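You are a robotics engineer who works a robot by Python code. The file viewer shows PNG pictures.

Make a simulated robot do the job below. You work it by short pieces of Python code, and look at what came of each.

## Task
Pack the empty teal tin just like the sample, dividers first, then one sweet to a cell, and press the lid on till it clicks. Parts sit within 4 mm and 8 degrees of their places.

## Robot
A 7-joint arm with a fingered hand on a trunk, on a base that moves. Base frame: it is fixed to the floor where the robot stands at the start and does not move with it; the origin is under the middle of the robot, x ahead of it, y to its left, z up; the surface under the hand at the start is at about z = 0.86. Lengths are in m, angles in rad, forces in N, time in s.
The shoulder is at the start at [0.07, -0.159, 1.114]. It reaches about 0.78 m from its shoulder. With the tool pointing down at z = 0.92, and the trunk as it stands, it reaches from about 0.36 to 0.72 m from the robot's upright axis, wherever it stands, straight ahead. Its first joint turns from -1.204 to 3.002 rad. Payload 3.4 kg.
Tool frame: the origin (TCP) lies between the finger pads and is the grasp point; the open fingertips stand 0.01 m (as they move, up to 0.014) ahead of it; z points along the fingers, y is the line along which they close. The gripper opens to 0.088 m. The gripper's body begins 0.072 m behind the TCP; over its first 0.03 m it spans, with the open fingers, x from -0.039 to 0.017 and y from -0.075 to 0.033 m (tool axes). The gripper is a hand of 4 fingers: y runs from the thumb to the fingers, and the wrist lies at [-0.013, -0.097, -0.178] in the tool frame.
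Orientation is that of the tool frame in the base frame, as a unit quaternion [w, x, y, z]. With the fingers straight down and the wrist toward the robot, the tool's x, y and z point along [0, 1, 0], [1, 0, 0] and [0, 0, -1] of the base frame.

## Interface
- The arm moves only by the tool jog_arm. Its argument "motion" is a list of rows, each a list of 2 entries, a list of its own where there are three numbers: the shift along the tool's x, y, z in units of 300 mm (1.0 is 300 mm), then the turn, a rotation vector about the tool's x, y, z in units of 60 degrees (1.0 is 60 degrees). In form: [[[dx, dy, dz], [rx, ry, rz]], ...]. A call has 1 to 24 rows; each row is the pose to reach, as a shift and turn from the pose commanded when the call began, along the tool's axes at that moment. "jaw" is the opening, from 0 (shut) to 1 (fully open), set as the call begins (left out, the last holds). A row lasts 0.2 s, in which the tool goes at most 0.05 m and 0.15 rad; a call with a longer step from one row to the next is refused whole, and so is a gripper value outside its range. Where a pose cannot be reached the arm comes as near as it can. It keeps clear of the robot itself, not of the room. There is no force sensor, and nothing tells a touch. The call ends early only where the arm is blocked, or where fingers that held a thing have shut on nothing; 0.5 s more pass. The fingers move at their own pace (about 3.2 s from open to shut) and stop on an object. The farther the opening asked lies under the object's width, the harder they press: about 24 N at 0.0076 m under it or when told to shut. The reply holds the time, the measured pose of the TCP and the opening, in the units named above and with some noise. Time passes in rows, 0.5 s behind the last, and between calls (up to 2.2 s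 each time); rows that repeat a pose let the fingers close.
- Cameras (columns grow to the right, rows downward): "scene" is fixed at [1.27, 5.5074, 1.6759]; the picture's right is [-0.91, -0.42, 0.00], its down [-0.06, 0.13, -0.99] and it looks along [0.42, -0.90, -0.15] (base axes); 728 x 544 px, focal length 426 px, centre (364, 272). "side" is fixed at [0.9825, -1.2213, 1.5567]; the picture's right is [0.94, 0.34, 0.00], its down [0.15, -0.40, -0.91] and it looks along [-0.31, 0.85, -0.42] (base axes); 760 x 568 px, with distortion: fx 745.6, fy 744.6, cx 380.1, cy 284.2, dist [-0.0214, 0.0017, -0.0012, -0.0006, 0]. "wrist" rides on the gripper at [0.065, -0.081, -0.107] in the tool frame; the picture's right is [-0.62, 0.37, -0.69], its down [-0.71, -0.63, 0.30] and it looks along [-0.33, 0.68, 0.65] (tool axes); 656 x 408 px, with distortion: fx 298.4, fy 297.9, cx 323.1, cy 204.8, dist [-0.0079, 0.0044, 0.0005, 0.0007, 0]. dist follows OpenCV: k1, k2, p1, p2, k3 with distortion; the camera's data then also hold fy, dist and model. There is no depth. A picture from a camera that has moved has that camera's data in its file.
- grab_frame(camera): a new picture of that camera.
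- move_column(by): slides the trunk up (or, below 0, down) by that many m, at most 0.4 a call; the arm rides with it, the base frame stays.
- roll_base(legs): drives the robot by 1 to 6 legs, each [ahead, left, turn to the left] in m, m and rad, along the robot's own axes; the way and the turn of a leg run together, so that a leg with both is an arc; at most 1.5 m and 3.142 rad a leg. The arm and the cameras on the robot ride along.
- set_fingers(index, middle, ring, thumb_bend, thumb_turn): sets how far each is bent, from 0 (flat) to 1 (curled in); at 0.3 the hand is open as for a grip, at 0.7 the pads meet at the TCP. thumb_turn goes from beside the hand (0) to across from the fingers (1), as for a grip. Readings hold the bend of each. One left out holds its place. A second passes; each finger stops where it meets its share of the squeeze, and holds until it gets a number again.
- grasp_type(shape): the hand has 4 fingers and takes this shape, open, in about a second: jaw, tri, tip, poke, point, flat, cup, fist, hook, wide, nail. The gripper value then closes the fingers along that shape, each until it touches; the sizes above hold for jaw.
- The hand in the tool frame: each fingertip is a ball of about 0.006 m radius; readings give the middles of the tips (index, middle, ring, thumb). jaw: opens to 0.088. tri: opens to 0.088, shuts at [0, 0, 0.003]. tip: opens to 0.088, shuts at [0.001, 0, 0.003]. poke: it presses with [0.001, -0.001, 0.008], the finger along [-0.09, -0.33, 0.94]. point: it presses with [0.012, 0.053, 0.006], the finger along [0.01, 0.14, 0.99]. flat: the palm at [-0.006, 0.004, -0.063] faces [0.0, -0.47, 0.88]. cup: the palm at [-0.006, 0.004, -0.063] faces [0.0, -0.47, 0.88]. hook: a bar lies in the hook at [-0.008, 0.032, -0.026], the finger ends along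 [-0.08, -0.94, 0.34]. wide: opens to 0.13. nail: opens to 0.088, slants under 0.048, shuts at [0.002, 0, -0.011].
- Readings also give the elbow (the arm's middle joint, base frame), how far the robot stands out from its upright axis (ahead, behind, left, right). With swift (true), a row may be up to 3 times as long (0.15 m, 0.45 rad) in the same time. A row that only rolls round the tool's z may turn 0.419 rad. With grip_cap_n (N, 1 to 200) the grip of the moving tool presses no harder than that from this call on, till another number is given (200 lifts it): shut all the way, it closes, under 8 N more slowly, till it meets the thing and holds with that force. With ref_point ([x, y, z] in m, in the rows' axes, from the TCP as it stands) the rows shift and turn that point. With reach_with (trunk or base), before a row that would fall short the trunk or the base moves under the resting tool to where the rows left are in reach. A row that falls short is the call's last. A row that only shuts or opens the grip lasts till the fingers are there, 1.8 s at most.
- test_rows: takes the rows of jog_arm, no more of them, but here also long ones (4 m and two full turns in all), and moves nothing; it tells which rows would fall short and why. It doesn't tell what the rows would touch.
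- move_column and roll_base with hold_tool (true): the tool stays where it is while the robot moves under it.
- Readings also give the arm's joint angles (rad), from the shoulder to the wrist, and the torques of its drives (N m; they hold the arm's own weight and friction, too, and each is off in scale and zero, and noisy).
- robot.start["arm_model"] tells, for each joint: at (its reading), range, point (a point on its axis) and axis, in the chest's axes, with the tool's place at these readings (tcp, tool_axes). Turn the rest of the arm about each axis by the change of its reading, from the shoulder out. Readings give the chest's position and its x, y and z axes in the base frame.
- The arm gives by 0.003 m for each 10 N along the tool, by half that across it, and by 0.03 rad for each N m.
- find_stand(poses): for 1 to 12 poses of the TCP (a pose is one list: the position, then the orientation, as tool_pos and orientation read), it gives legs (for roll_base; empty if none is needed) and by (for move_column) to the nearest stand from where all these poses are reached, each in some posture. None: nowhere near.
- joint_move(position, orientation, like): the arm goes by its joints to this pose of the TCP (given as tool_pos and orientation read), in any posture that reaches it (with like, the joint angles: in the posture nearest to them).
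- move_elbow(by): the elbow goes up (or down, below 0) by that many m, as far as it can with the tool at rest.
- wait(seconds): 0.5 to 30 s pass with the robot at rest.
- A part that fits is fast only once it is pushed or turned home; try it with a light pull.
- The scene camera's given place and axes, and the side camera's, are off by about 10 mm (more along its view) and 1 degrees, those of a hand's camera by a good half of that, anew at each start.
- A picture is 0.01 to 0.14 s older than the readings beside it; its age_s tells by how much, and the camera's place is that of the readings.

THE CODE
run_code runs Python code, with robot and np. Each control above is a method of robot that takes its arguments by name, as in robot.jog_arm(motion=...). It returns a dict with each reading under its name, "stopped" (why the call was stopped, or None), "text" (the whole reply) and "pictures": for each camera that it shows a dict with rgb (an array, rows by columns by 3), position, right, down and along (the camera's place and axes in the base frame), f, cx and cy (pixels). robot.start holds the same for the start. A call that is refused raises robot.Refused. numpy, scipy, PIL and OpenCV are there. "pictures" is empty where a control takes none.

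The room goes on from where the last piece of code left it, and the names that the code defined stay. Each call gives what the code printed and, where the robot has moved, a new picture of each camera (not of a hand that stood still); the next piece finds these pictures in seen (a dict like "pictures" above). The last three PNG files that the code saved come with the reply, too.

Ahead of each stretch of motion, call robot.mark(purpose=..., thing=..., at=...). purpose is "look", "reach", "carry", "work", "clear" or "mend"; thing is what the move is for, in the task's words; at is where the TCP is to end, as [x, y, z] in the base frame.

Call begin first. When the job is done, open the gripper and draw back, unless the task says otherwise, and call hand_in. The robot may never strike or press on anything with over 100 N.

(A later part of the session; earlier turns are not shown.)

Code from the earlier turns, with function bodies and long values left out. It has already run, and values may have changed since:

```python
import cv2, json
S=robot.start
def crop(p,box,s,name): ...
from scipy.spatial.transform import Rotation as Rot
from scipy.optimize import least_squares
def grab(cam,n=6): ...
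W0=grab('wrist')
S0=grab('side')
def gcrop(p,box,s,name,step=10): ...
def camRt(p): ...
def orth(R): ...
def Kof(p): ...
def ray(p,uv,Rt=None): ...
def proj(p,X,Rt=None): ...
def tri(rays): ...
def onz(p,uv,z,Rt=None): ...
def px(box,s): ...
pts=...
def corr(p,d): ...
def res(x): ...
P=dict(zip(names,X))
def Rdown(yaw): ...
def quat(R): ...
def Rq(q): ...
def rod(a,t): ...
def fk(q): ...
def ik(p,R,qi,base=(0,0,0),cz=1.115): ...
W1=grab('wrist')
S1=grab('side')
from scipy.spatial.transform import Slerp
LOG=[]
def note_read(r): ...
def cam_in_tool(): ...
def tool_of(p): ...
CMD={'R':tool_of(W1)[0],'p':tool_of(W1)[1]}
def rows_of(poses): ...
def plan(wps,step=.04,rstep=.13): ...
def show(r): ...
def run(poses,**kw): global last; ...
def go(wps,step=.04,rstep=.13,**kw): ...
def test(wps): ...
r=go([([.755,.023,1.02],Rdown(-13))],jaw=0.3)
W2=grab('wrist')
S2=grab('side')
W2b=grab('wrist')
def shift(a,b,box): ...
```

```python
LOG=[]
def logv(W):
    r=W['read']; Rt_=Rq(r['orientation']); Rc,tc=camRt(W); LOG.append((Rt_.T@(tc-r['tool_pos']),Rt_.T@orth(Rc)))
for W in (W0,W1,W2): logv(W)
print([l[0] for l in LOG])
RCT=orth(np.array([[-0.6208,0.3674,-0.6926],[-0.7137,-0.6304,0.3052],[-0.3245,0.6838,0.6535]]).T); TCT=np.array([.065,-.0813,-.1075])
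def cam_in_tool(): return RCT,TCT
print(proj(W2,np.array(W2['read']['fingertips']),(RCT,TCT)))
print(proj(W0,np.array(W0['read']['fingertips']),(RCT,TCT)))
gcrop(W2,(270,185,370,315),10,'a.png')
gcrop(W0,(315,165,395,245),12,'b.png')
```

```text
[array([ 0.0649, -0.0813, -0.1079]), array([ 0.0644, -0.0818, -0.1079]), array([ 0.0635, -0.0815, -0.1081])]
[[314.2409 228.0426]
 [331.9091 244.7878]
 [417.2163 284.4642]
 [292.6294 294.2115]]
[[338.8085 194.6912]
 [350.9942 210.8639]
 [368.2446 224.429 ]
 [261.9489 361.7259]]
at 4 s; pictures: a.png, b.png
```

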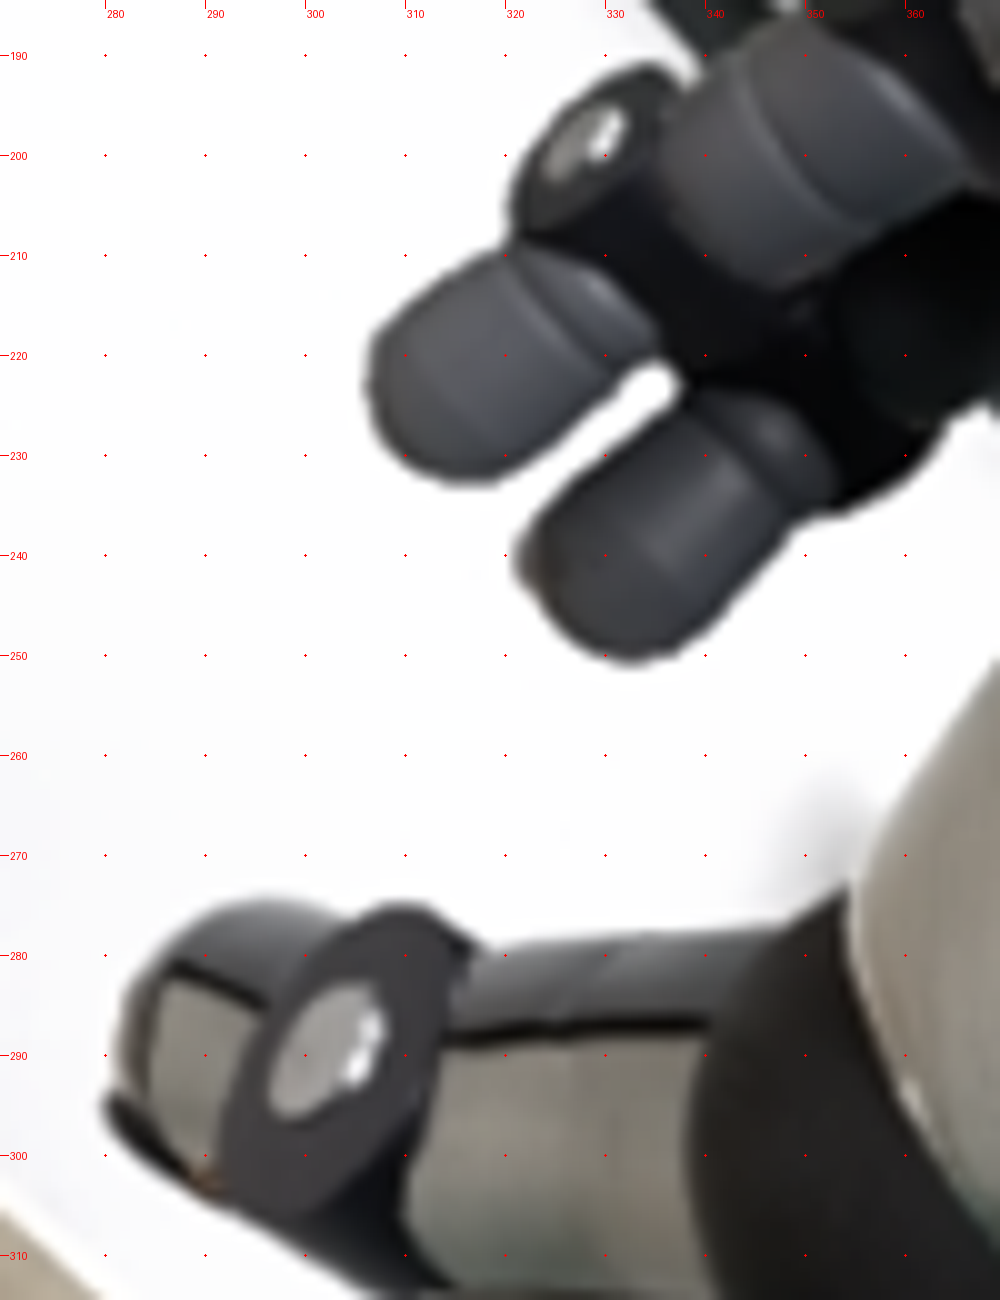

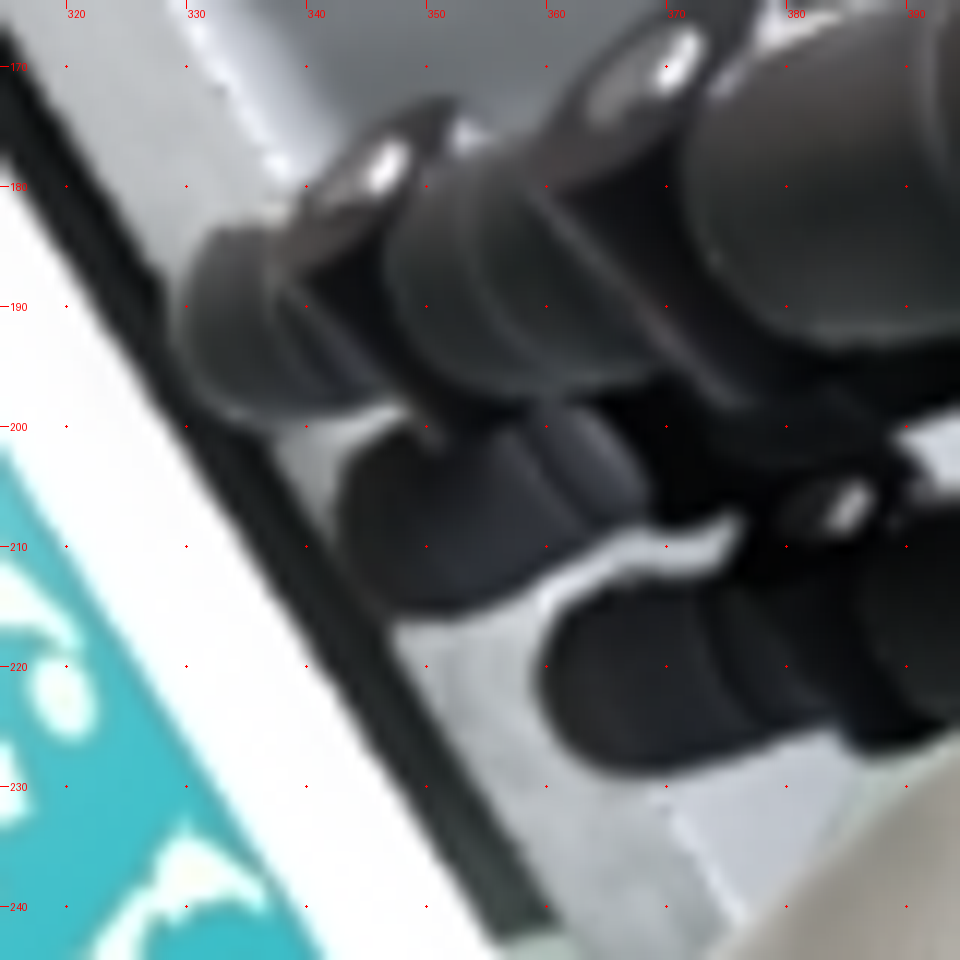

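```python
VIEWS={'W0':W0,'W1':W1,'W2':W2}
OBS={'S':{k:v[0] for k,v in pts.items()},'W0':{k:v[1] for k,v in pts.items()}}
c9=px((125,100),9); a8=px((345,265),8)
OBS['S'].update({'scr_pp':a8(912,332),'brd_pp':a8(942,340)})
OBS['W0'].update({'rack_mp':c9(90,428),'rack_scr':c9(170,440),'stand':px((0,0),5)(975,548),'n1':c9(706,360),'n2':c9(890,624)})
a=px((0,130),5)
OBS['W1']={'gb_scr':a(311,234),'gb_c':a(379,252),'scr_pp':a(273,601),'brd_pp':a(287,563),'brd_pm':a(843,1219),'rack_mp':a(578,607),'rack_scr':a(630,610),'rack_mm':a(876,972),
 's1p':a(680,568),'s1m':a(947,910),'s2p':a(812,490),'s2m':a(1056,815),'lp':a(865,339),'lm':a(1204,802),'tray_pp':a(1213,980),'stand':a(931,290),'purple':a(1340,1325),'n1':a(977,503),'n2':a(1092,657)}
a=px((0,60),4); b=px((200,130),5)
OBS['W2']={'rack_mp':a(207,1014),'rack_scr':a(296,998),'rack_mm':a(787,1379),'s1p':a(350,943),'s1m':a(872,1299),'s2p':a(535,769),'s2m':a(978,1112),'lp':a(567,524),'lm':a(1147,1034),'stand':a(641,436),'tray_pp':a(1188,1218),'lid_c1':b(824,1038),'lid_l1':b(934,1018),'lid_d2':b(1054,1160),'n1':a(781,718),'n2':a(974,887)}
for v in OBS:
    for k in ('tin_mm','tin_pm','tin_pp'): pass
TIPS=[(W2['read']['fingertips'][0],(316.1,222.8)),(W2['read']['fingertips'][1],(332.5,241.)),(W2['read']['fingertips'][3],(295.5,289.5)),
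(S['fingertips'][0],(337.7,191)),(S['fingertips'][1],(351.2,207.4)),(S['fingertips'][2],(368,220.6))]
def tool_meas(W):
    R1,p1=tool_of(W); r=W['read']; return orth(R1*.6+Rq(r['orientation'])*.4),p1*.6+np.array(r['tool_pos'])*.4
CAL={'ds':np.zeros(6),'dw':np.zeros(6),'dv':{}}
def handeye(dw=None):
    dw=CAL['dw'] if dw is None else dw
    return RCT@Rot.from_rotvec(dw[:3]).as_matrix(),TCT+RCT@dw[3:]
def toolv(W,dv=None):
    R,p=W.setdefault('tm',None) or tool_meas(W); W['tm']=(R,p)
    if dv is None: dv=W.get('dv',np.zeros(6))
    return Rot.from_rotvec(dv[:3]).as_matrix()@R,p+dv[3:]
def camv(W,dw=None,dv=None):
    R,p=toolv(W,dv); Rc,tc=handeye(dw); return R@Rc,p+R@tc
def side(): return corr(S0,CAL['ds'])
SIDETIPS=[]
def BA(verbose=True,extra=None):
    global P
    vn=list(VIEWS); cnt={}
    for v in OBS:
        for k in OBS[v]: cnt.setdefault(k,[]).append(v)
    names=[k for k in cnt if len(cnt[k])>1]
    X0=[tri([ray(S0,OBS[v][k],side()) if v=='S' else ray(VIEWS[v],OBS[v][k],camv(VIEWS[v])) for v in cnt[k]])[0] for k in names]
    idx={v:[i for i,k in enumerate(names) if k in OBS[v]] for v in OBS}; uv={v:np.array([OBS[v][names[i]] for i in idx[v]]) for v in OBS}
    TX=np.array([t[0] for t in TIPS]);TU=np.array([t[1] for t in TIPS]); n=12+6*len(vn)
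    def parts(x):
        ds,dw=x[:6],x[6:12];dv=x[12:n].reshape(-1,6);X=x[n:].reshape(-1,3); e={}
        e['S']=proj(S0,X[idx['S']],corr(S0,ds))-uv['S']
        for j,v in enumerate(vn): e[v]=proj(VIEWS[v],X[idx[v]],camv(VIEWS[v],dw,dv[j]))-uv[v]
        return ds,dw,dv,X,e
    def res(x):
        ds,dw,dv,X,e=parts(x)
        r=[e[v].ravel()/(.4 if v=='S' else .5) for v in e]+[ds[:3]/.012,ds[3:]/.008,dw[:3]/.007,dw[3:]/.004,(dv[:,:3]/.002).ravel(),(dv[:,3:]/.0007).ravel(),(proj(W0,TX,handeye(dw))-TU).ravel()/1.]
        if extra: r.append(extra(dict(zip(names,X))))
        return np.concatenate(r)
    x0=np.r_[CAL['ds'],CAL['dw'],np.concatenate([VIEWS[v].get('dv',np.zeros(6)) for v in vn]),np.ravel(X0)]
    s=least_squares(res,x0,loss='soft_l1',f_scale=2,x_scale=.001)
    ds,dw,dv,X,e=parts(s.x); CAL['ds'],CAL['dw']=ds,dw
    for j,v in enumerate(vn): VIEWS[v]['dv']=dv[j]
    P=dict(zip(names,X)); sd=np.sqrt(np.diag(np.linalg.inv(s.jac.T@s.jac)))
    print('cost',s.cost,'ds',ds,'dw',dw,'sd dw',sd[6:12])
    for j,v in enumerate(vn): print(v,np.round(dv[j]*1000,1))
    for v in e:
        print(v,'rms',np.sqrt((e[v]**2).mean()).round(2),[(names[i],e[v][j].round(1)) for j,i in enumerate(idx[v]) if np.linalg.norm(e[v][j])>1.2])
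    print('tips',(proj(W0,TX,handeye(dw))-TU).round(1).tolist())
    if verbose:
        for i,k in enumerate(names): print(k,X[i],np.round(sd[n+3*i:n+3*i+3]*1000,1))
BA()
```

```text
cost 30.814218875768994 ds [ 0.004   0.0087 -0.0068 -0.0007 -0.0029  0.0002] dw [ 0.0003  0.0164  0.0016 -0.0032  0.0023 -0.0005] sd dw [0.0035 0.0041 0.0041 0.0007 0.0007 0.0015]
W0 [ 0.7 -0.2  0.6  0.3  0.1 -0. ]
W1 [-2.1 -0.6  0.4  0.2 -0.4  0.6]
W2 [ 0.8  0.1 -1.1 -0.4  0.3 -0.6]
S rms 0.16 []
W0 rms 0.32 [('tray_pp', array([ 0.5, -1.2]))]
W1 rms 0.24 []
W2 rms 0.28 []
tips [[-0.8, 1.0], [0.3, -0.5], [-0.6, -0.4], [1.4, 0.0], [-0.1, -0.2], [0.2, 0.1]]
scr_mm [ 0.5046 -0.0189  0.8709] [1.6 1.8 2.4]
scr_pm [ 0.6312 -0.0462  0.8715] [1.6 1.7 2. ]
brd_mm [ 0.4973 -0.0236  0.8695] [1.6 1.8 2.5]
brd_pm [ 0.636  -0.0545  0.8689] [1.6 1.6 1.9]
tin_mm [ 0.5161 -0.0115  0.9155] [1.5 1.6 2.3]
tin_pm [ 0.6241 -0.0352  0.915 ] [1.5 1.5 1.9]
tin_pp [0.6594 0.127  0.9152] [1.5 1.6 2.1]
rack_mm [ 0.683  -0.0241  0.8684] [1.5 1.5 1.8]
s1m [ 0.6976 -0.0215  0.8946] [1.4 1.5 1.7]
s1p [0.7208 0.0826 0.8942] [1.4 1.4 2. ]
s2m [ 0.7326 -0.0291  0.8955] [1.5 1.4 1.7]
s2p [0.7555 0.075  0.8951] [1.5 1.4 2. ]
lm [ 0.7613 -0.0633  0.8958] [1.5 1.5 1.7]
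lp [0.7973 0.0942 0.8949] [1.6 1.4 2.1]
green [ 0.5506 -0.0942  0.8935] [1.6 1.7 2.1]
jam [ 0.6154 -0.1353  0.8911] [1.7 1.7 1.9]
purple [ 0.6759 -0.1908  0.8861] [1.7 1.8 1.8]
lid_c1 [ 0.7775 -0.1646  0.9051] [1.7 1.7 1.7]
lid_d1 [ 0.8175 -0.2042  0.9055] [1.8 1.8 1.9]
lid_d2 [ 0.7792 -0.2569  0.9051] [1.9 2.  1.8]
lid_c2 [ 0.8051 -0.266   0.9052] [1.9 2.  2. ]
lid_l1 [ 0.7951 -0.2037  0.9048] [1.8 1.8 1.8]
tray_pp [ 0.7326 -0.1062  0.8735] [1.6 1.6 1.8]
gb_scr [0.7351 0.1924 0.8717] [1.7 1.7 2.4]
gb_c [0.7428 0.1822 0.8672] [1.7 1.7 2.4]
scr_pp [0.6712 0.134  0.8714] [1.5 1.7 2.3]
brd_pp [0.6789 0.1385 0.8685] [1.6 1.7 2.3]
rack_mp [0.7088 0.0912 0.8654] [1.5 1.5 2.4]
rack_scr [0.7144 0.0826 0.8698] [1.5 1.5 2.4]
stand [0.8395 0.0921 0.8646] [2.7 1.5 4.1]
n1 [0.7858 0.0421 0.8922] [1.8 1.4 2.8]
n2 [ 0.774  -0.0114  0.8923] [1.7 1.5 2.4]
at 4 s; pictures: none, as the robot has not moved
```

```python
def sync(W): CMD['R'],CMD['p']=toolv(W)
def snap(name=None,n=5):
    W=grab('wrist',n);W['read']=last;W['side']=grab('side',n); logv(W); W['cmd']=(CMD['R'].copy(),CMD['p'].copy())
    for q in (W,W['side']): q.pop('all');q.pop('r')
    R,p=tool_meas(W); print('tool',p,'err mm',np.round((p-CMD['p'])*1000,1),'rot',np.round(np.degrees(Rot.from_matrix(R@CMD['R'].T).as_rotvec()),2))
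    return W
sync(W2)
r=go([([.778,.016,.94],Rdown(-12.8)),([.7793,.0155,.915],Rdown(-12.8),.015)],jaw=0.24)
W3=snap()
gcrop(W3,(100,100,440,408),4,'a.png')
gcrop(W3['side'],(435,280,545,370),10,'b.png')
```

```text
t 6.6 stopped None pos [0.7798, 0.0171, 0.9135] err mm [ 0.5  1.6 -1.5] rot err deg [-0.32  0.04 -0.02] w 0.0201
  q [2.166, -0.258, -0.017, 1.22, -0.356, -0.37, 0.768] tau [14.65, 1.56, -0.69, -5.26, 0.02, 0.34, -0.02] chest [0.1229, 0.0887, 1.1136]
  tips [[0.0068, 0.0178, 0.0043], [-0.007, 0.0172, 0.0046], [-0.0202, -0.0057, -0.0456], [-0.0001, -0.0171, 0.0017]] bend [0.6, 0.6, 0.95, 0.6, 1.0]
tool [0.7803 0.0171 0.9141] err mm [ 1.   1.6 -0.9] rot [-0.38  0.09  0.02]
at 7 s; pictures: scene, wrist, side, a.png, b.png
```

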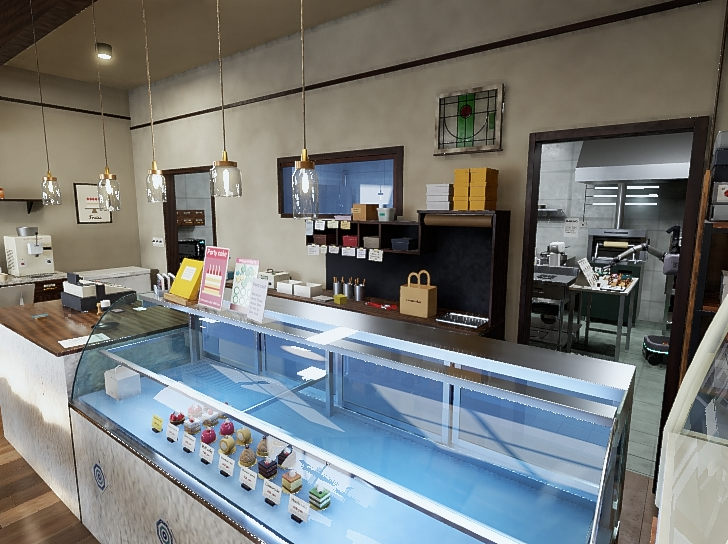

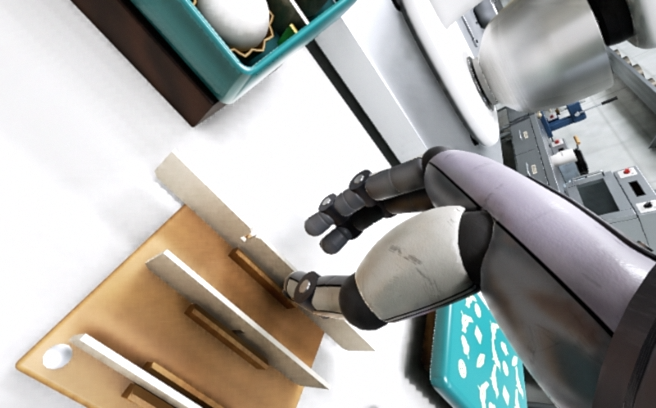

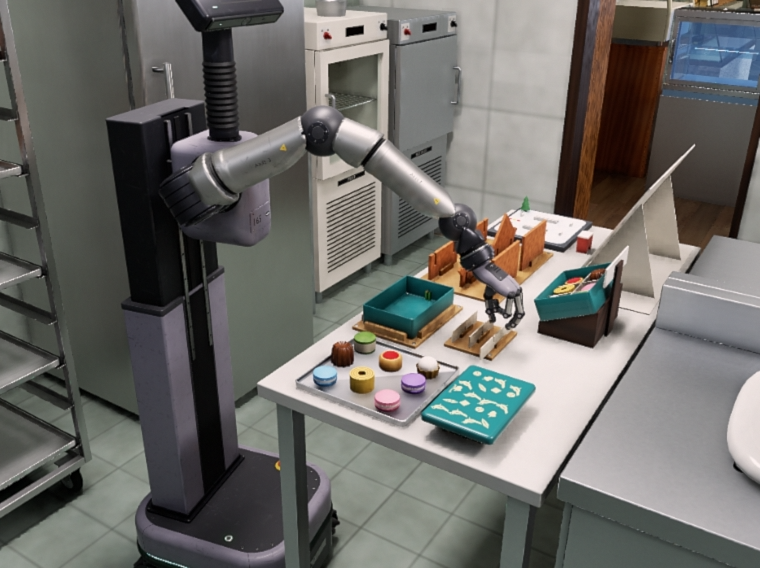

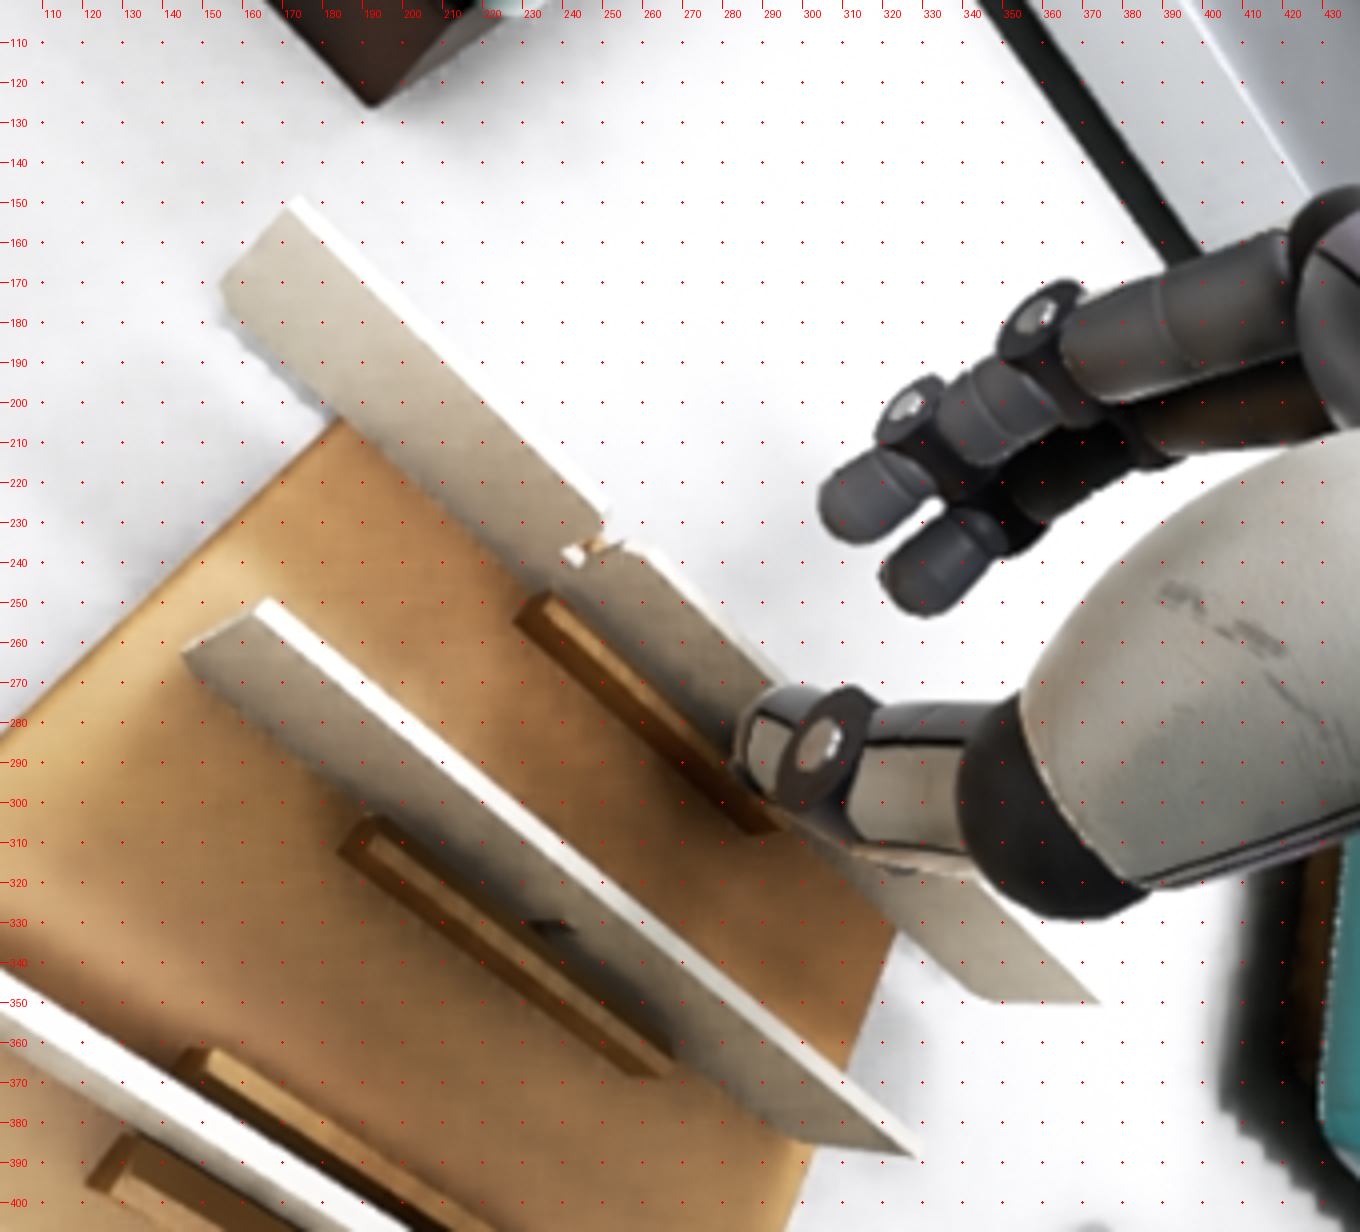

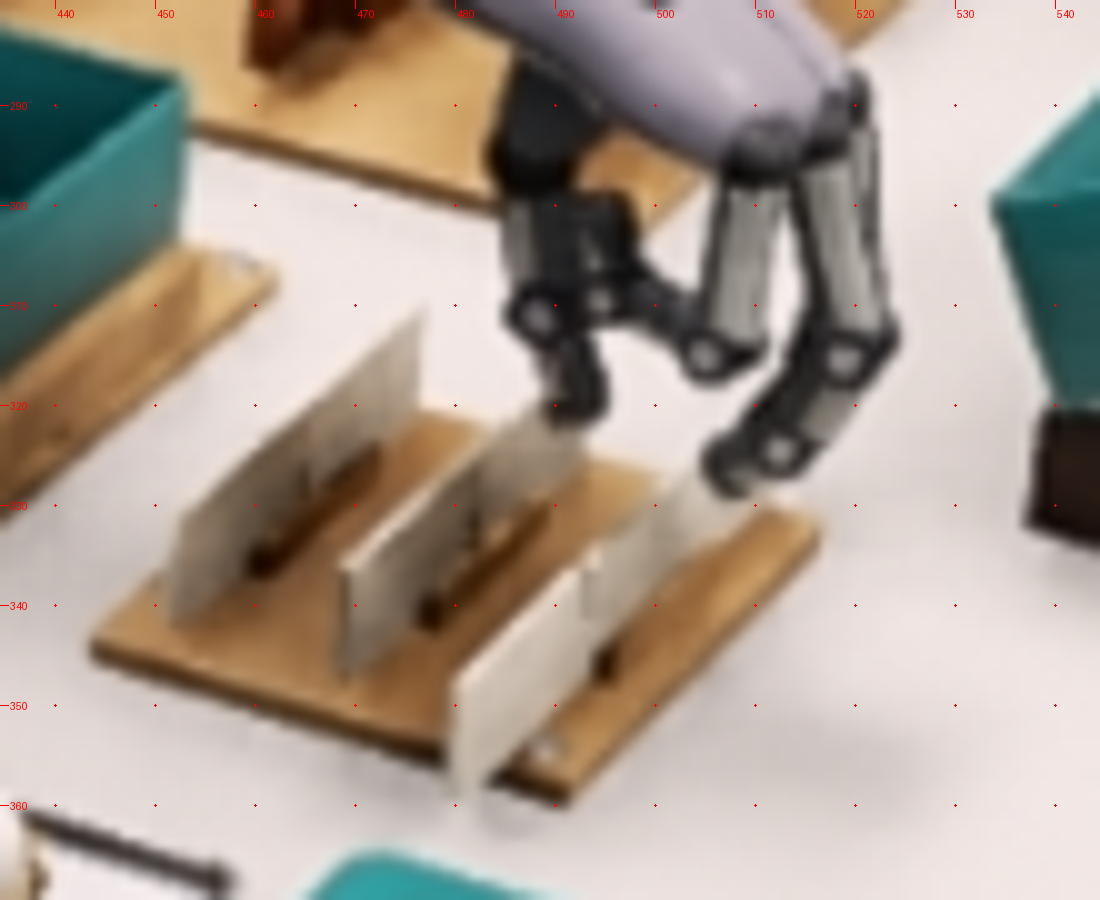

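```python
a=px((100,100),4)
VIEWS['W3']=W3
OBS['W3']={'stand':a(373,109),'lp':a(294,200),'lm':a(1107,999),'s2p':a(261,602),'s2m':a(921,1154)}
TIPS+= [(W3['read']['fingertips'][0],a(858,503)),(W3['read']['fingertips'][1],a(925,577))]
gcrop(W3,(0,300,160,408),8,'a.png')
BA(False)
def intool(W,X):
    R,p=toolv(W); return (np.array(X)-p)@R
for k in ('lp','lm','n1','n2','s2p','s2m'): print(k,P[k],intool(W3,P[k]))
def tipsw(W):
    R,p=toolv(W); return np.array(W['read']['fingertips'])@R.T+p
for W in (W0,W1,W2,W3): print(proj(S0,tipsw(W),side()).round(1).tolist())
gcrop(S0,(330,120,420,190),12,'b.png',5)
gcrop(S1,(410,115,500,185),12,'c.png',5)
```

```text
cost 34.01168729295178 ds [ 0.0045  0.009  -0.0052 -0.0011 -0.0023 -0.001 ] dw [ 0.0002  0.0138  0.003  -0.0027  0.0022 -0.0005] sd dw [0.0029 0.0029 0.0038 0.0005 0.0006 0.0015]
W0 [ 0.4 -0.   0.6  0.3  0.1 -0.1]
W1 [-2.2 -0.7  0.3  0.2 -0.4  0.7]
W2 [ 0.9  0.4 -1.2 -0.6  0.7 -0.7]
W3 [ 0.3 -0.4  0.2  0.  -0.3  0.1]
S rms 0.16 []
W0 rms 0.32 [('tray_pp', array([ 0.5, -1.2]))]
W1 rms 0.23 []
W2 rms 0.32 []
W3 rms 0.18 []
tips [[-0.9, 1.1], [0.3, -0.4], [-0.7, -0.2], [1.4, 0.0], [-0.1, -0.2], [0.2, 0.1], [1.0, -0.0], [-0.9, -0.4]]
lp [0.7974 0.0949 0.894 ] [ 0.0801 -0.0006  0.0197]
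lm [ 0.7613 -0.0628  0.8953] [-0.0818 -0.001   0.0194]
n1 [0.7859 0.0427 0.8916] [ 0.0266 -0.0003  0.0225]
n2 [ 0.7739 -0.0108  0.8917] [-0.0282 -0.0001  0.0227]
s2p [0.7558 0.0757 0.8945] [ 0.0521 -0.0369  0.0194]
s2m [ 0.7323 -0.0285  0.8949] [-0.0548 -0.0368  0.0197]
[[397.9, 177.2], [395.4, 179.9], [393.0, 180.2], [342.7, 171.1]]
[[479.6, 171.1], [477.9, 173.7], [476.4, 173.9], [424.5, 165.1]]
[[501.3, 268.3], [498.1, 270.2], [484.4, 244.7], [480.8, 264.4]]
[[510.7, 324.0], [507.4, 326.9], [495.2, 302.1], [492.2, 319.4]]
at 7 s; pictures: a.png, b.png, c.png
```

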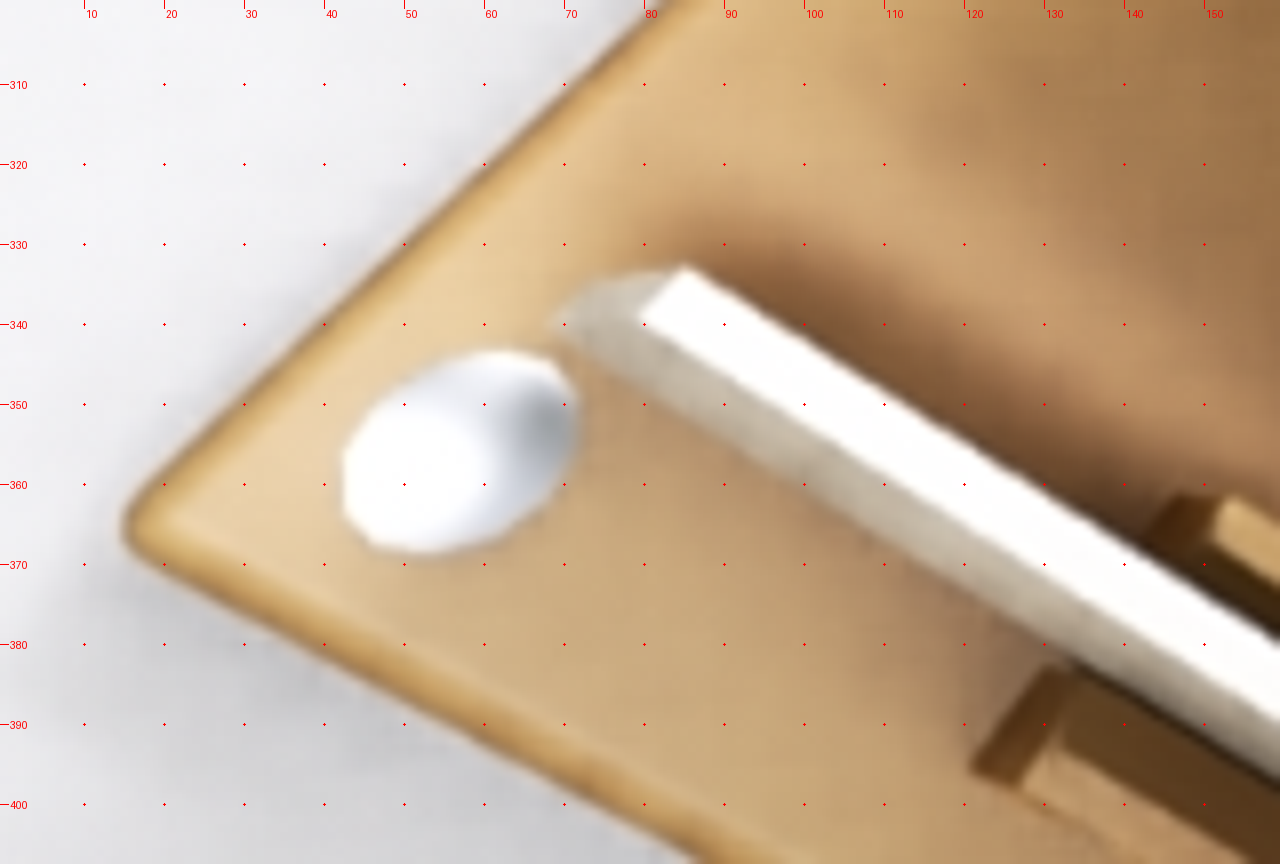

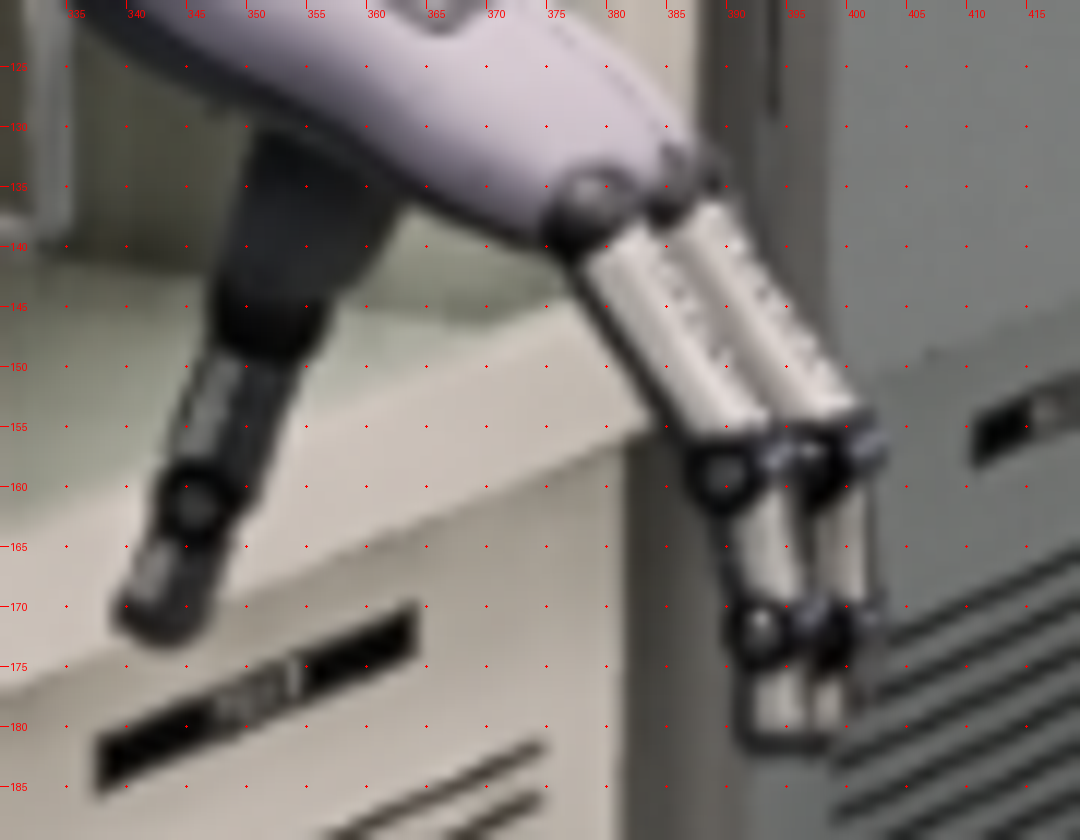

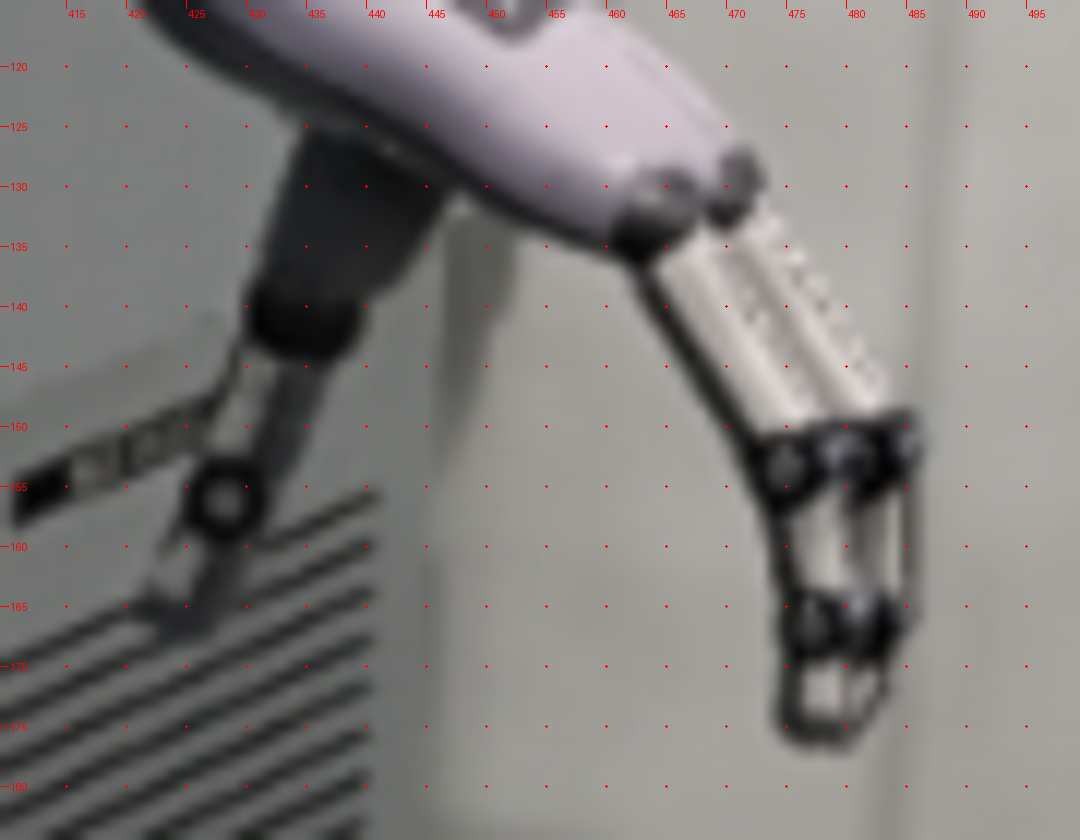

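```python
a=px((0,300),8)
OBS['W3'].update({'rack_scr':a(461,452),'s1p':a(662,291)})
BA(False)
sync(W3)
c=(P['lp']+P['lm'])/2; d=P['lp']-P['lm']; yaw=-np.degrees(np.arctan2(d[0],d[1])); print(c,yaw)
g=np.array([c[0],c[1],c[2]-.0055])
r=go([(g,Rdown(yaw),.012)])
r=go([(g,None)],jaw=0,grip_cap_n=15)
W4=snap()
gcrop(W4,(130,80,440,380),4,'a.png')
gcrop(W4['side'],(435,280,545,370),10,'b.png')
```

```text
cost 34.23450344147504 ds [ 0.0043  0.009  -0.0051 -0.0011 -0.0025 -0.0012] dw [ 0.0001  0.014   0.0029 -0.0027  0.0022 -0.0005] sd dw [0.0029 0.0028 0.0038 0.0005 0.0006 0.0015]
W0 [ 0.4 -0.   0.7  0.3  0.1 -0.1]
W1 [-2.2 -0.7  0.4  0.2 -0.4  0.7]
W2 [ 0.9  0.3 -1.2 -0.5  0.6 -0.8]
W3 [ 0.3 -0.3  0.   0.  -0.2  0.1]
S rms 0.16 []
W0 rms 0.32 [('tray_pp', array([ 0.5, -1.2]))]
W1 rms 0.23 []
W2 rms 0.32 []
W3 rms 0.16 []
tips [[-0.9, 1.1], [0.3, -0.4], [-0.7, -0.2], [1.4, 0.0], [-0.1, -0.2], [0.2, 0.1], [1.0, -0.0], [-0.9, -0.4]]
[0.7794 0.016  0.8946] -12.91001022507001
t 7.7 stopped None pos [0.7806, 0.0146, 0.8893] err mm [ 1.2 -1.4  0.2] rot err deg [-0.18 -0.14 -0.33] w 0.0201
  q [2.112, -0.283, -0.052, 1.213, -0.349, -0.321, 0.805] tau [13.92, 1.07, -1.36, -5.12, 0.0, 0.43, 0.05] chest [0.1229, 0.0888, 1.1136]
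  tips [[0.0068, 0.0178, 0.0043], [-0.007, 0.0172, 0.0046], [-0.0202, -0.0057, -0.0456], [-0.0001, -0.0171, 0.0017]] bend [0.6, 0.6, 0.95, 0.6, 1.0]
t 9.1 stopped None pos [0.7806, 0.0147, 0.8889] err mm [ 1.2 -1.3 -0.2] rot err deg [-0.02 -0.16 -0.33] w 0.0001
  q [2.112, -0.283, -0.054, 1.215, -0.349, -0.319, 0.805] tau [14.1, 0.96, -1.05, -5.41, 0.0, 0.36, -0.02] chest [0.1231, 0.0887, 1.1136]
  tips [[0.0068, 0.0028, 0.003], [-0.0055, 0.0028, 0.0033], [-0.0214, -0.0064, -0.0492], [0.0002, -0.0064, 0.0022]] bend [0.71, 0.71, 0.97, 0.69, 1.0]
tool [0.7797 0.0158 0.8897] err mm [ 0.3 -0.3  0.6] rot [-0.13 -0.15 -0.37]
at 9 s; pictures: scene, wrist, side, a.png, b.png
```

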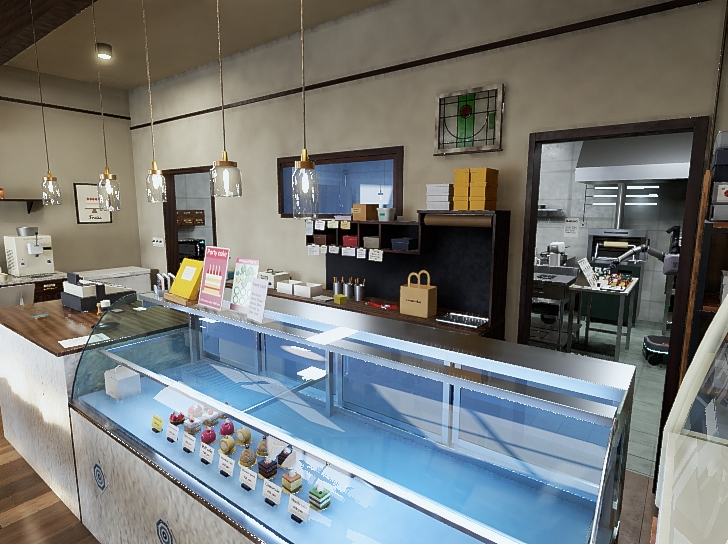

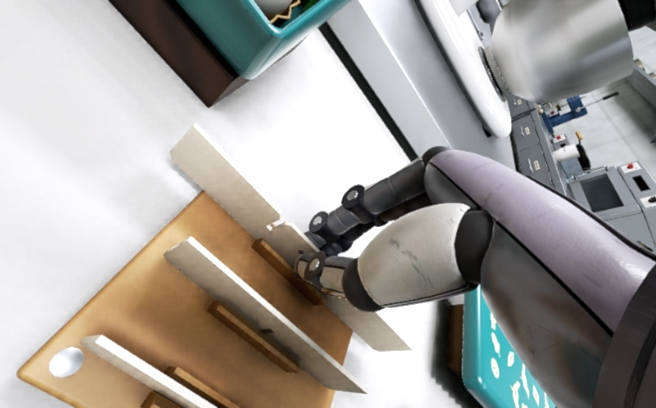

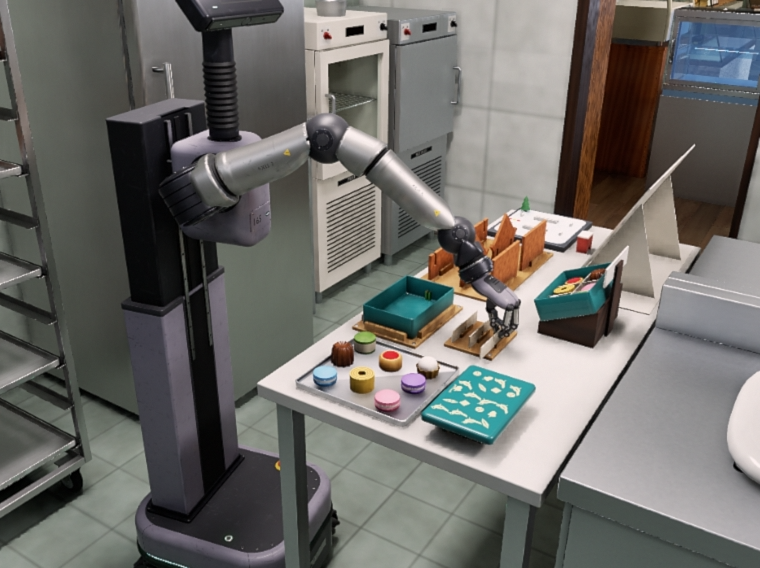

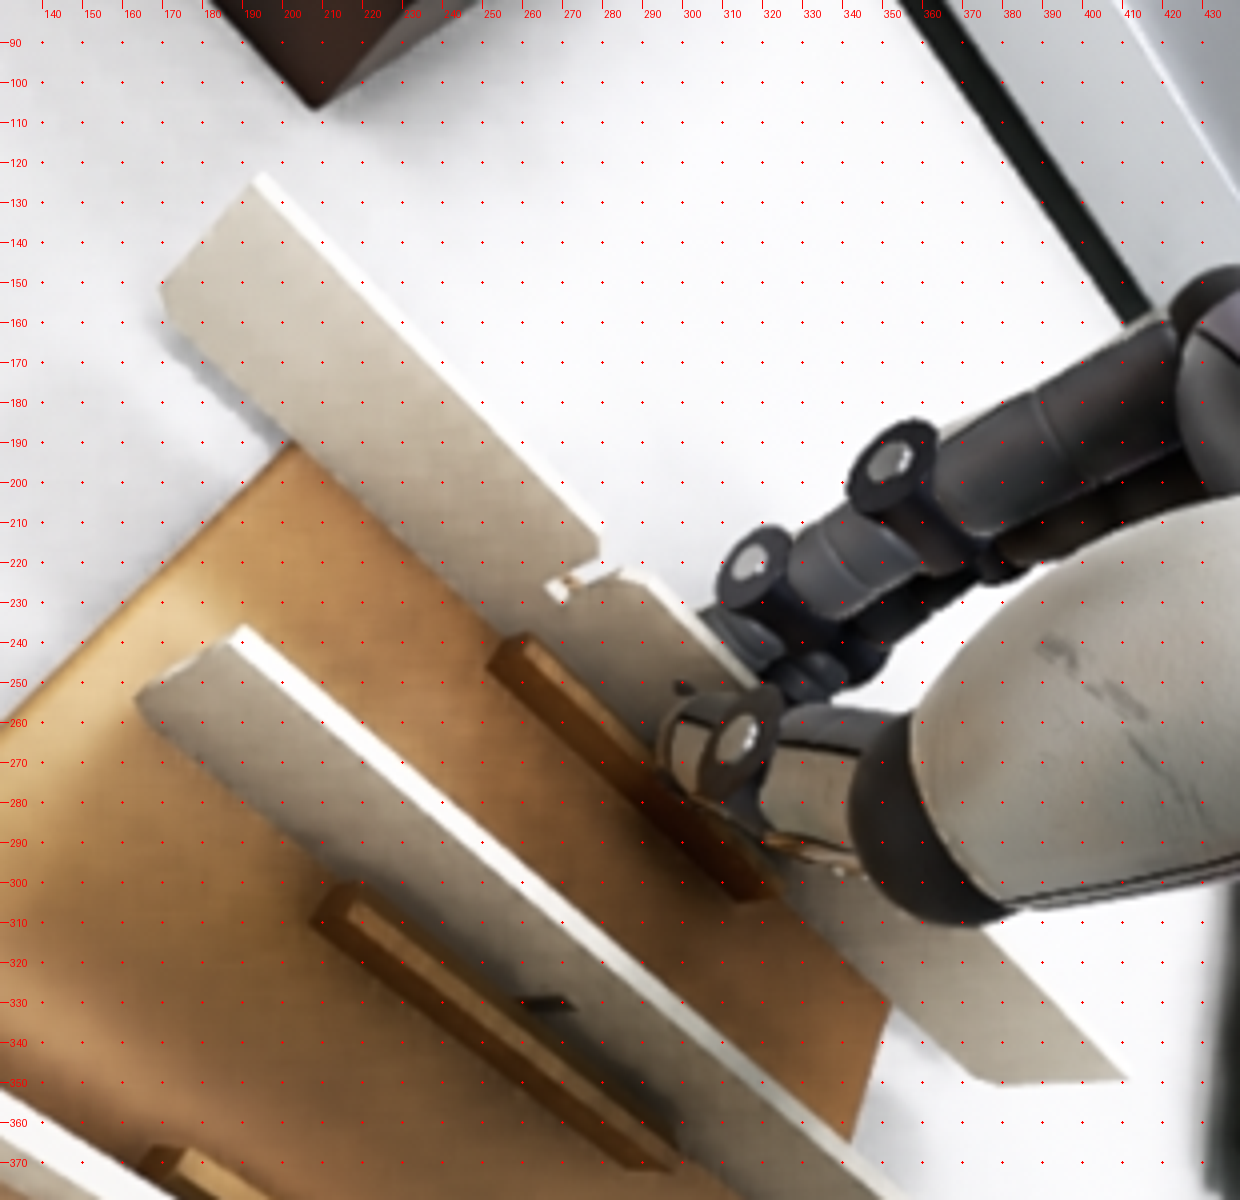

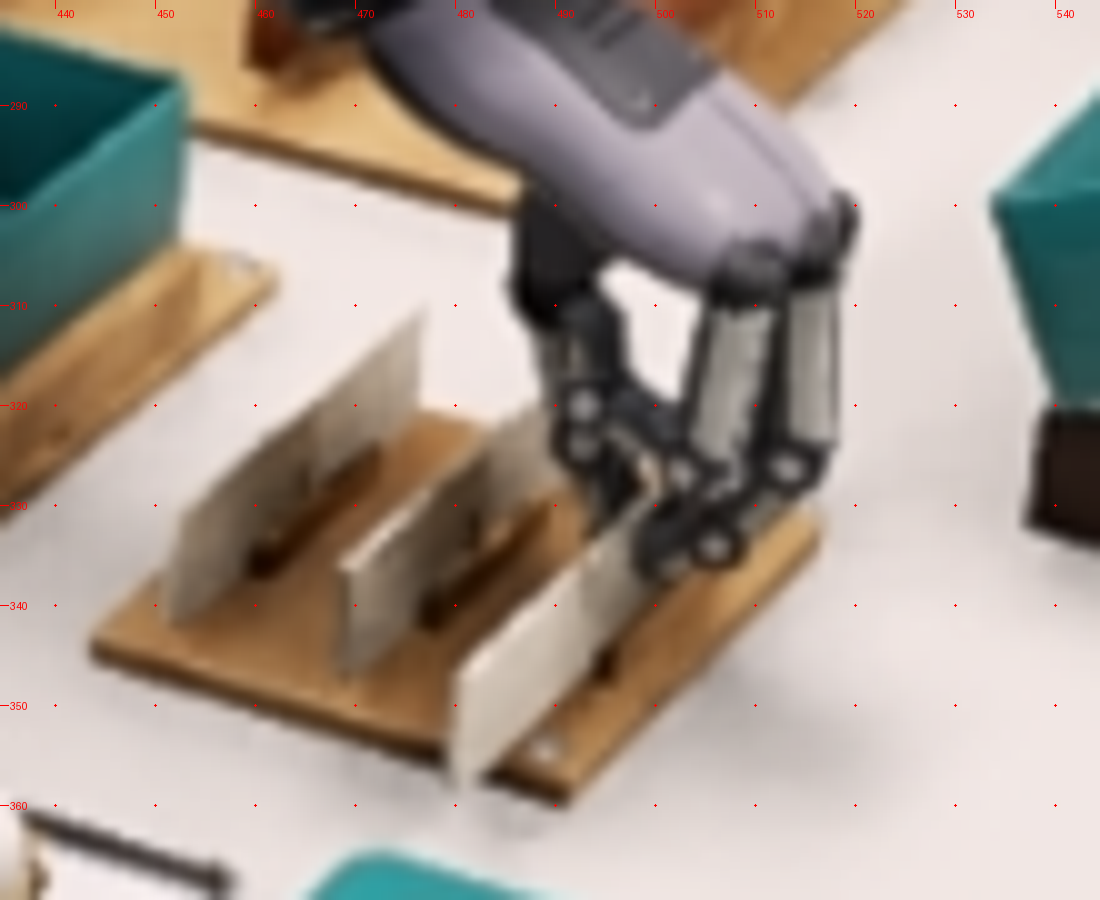

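```python
TC=(P['tin_mm']+P['tin_pp'])/2; print(TC)
robot.mark(purpose='carry',thing='long divider',at=[float(TC[0]),float(TC[1]),0.892])
Rg=CMD['R']
r=go([(g+[0,0,.016],None,.008),(g+[0,0,.04],None,.024)],grip_cap_n=7)
W5=snap()
gcrop(W5,(130,80,440,380),4,'a.png')
gcrop(W5['side'],(435,260,545,370),10,'b.png')
```

```text
[0.5876 0.0583 0.915 ]
t 10.4 stopped None pos [0.7792, 0.017, 0.9285] err mm [-0.2  1.  -0.6] rot err deg [-0.02 -0.16 -0.33] w 0.0001
  q [2.201, -0.257, -0.01, 1.236, -0.342, -0.384, 0.761] tau [14.62, 1.76, -0.74, -5.92, -0.01, 0.25, -0.01] chest [0.123, 0.0888, 1.1136]
  tips [[0.0087, 0.0033, 0.0043], [-0.0072, 0.0025, 0.0038], [-0.0216, -0.0043, -0.0553], [0.0003, -0.0071, 0.003]] bend [0.7, 0.71, 1.0, 0.7, 1.0]
tool [0.7793 0.0169 0.9285] err mm [-0.1  0.9 -0.6] rot [-0.08 -0.14 -0.34]
at 10 s; pictures: scene, wrist, side, a.png, b.png
```

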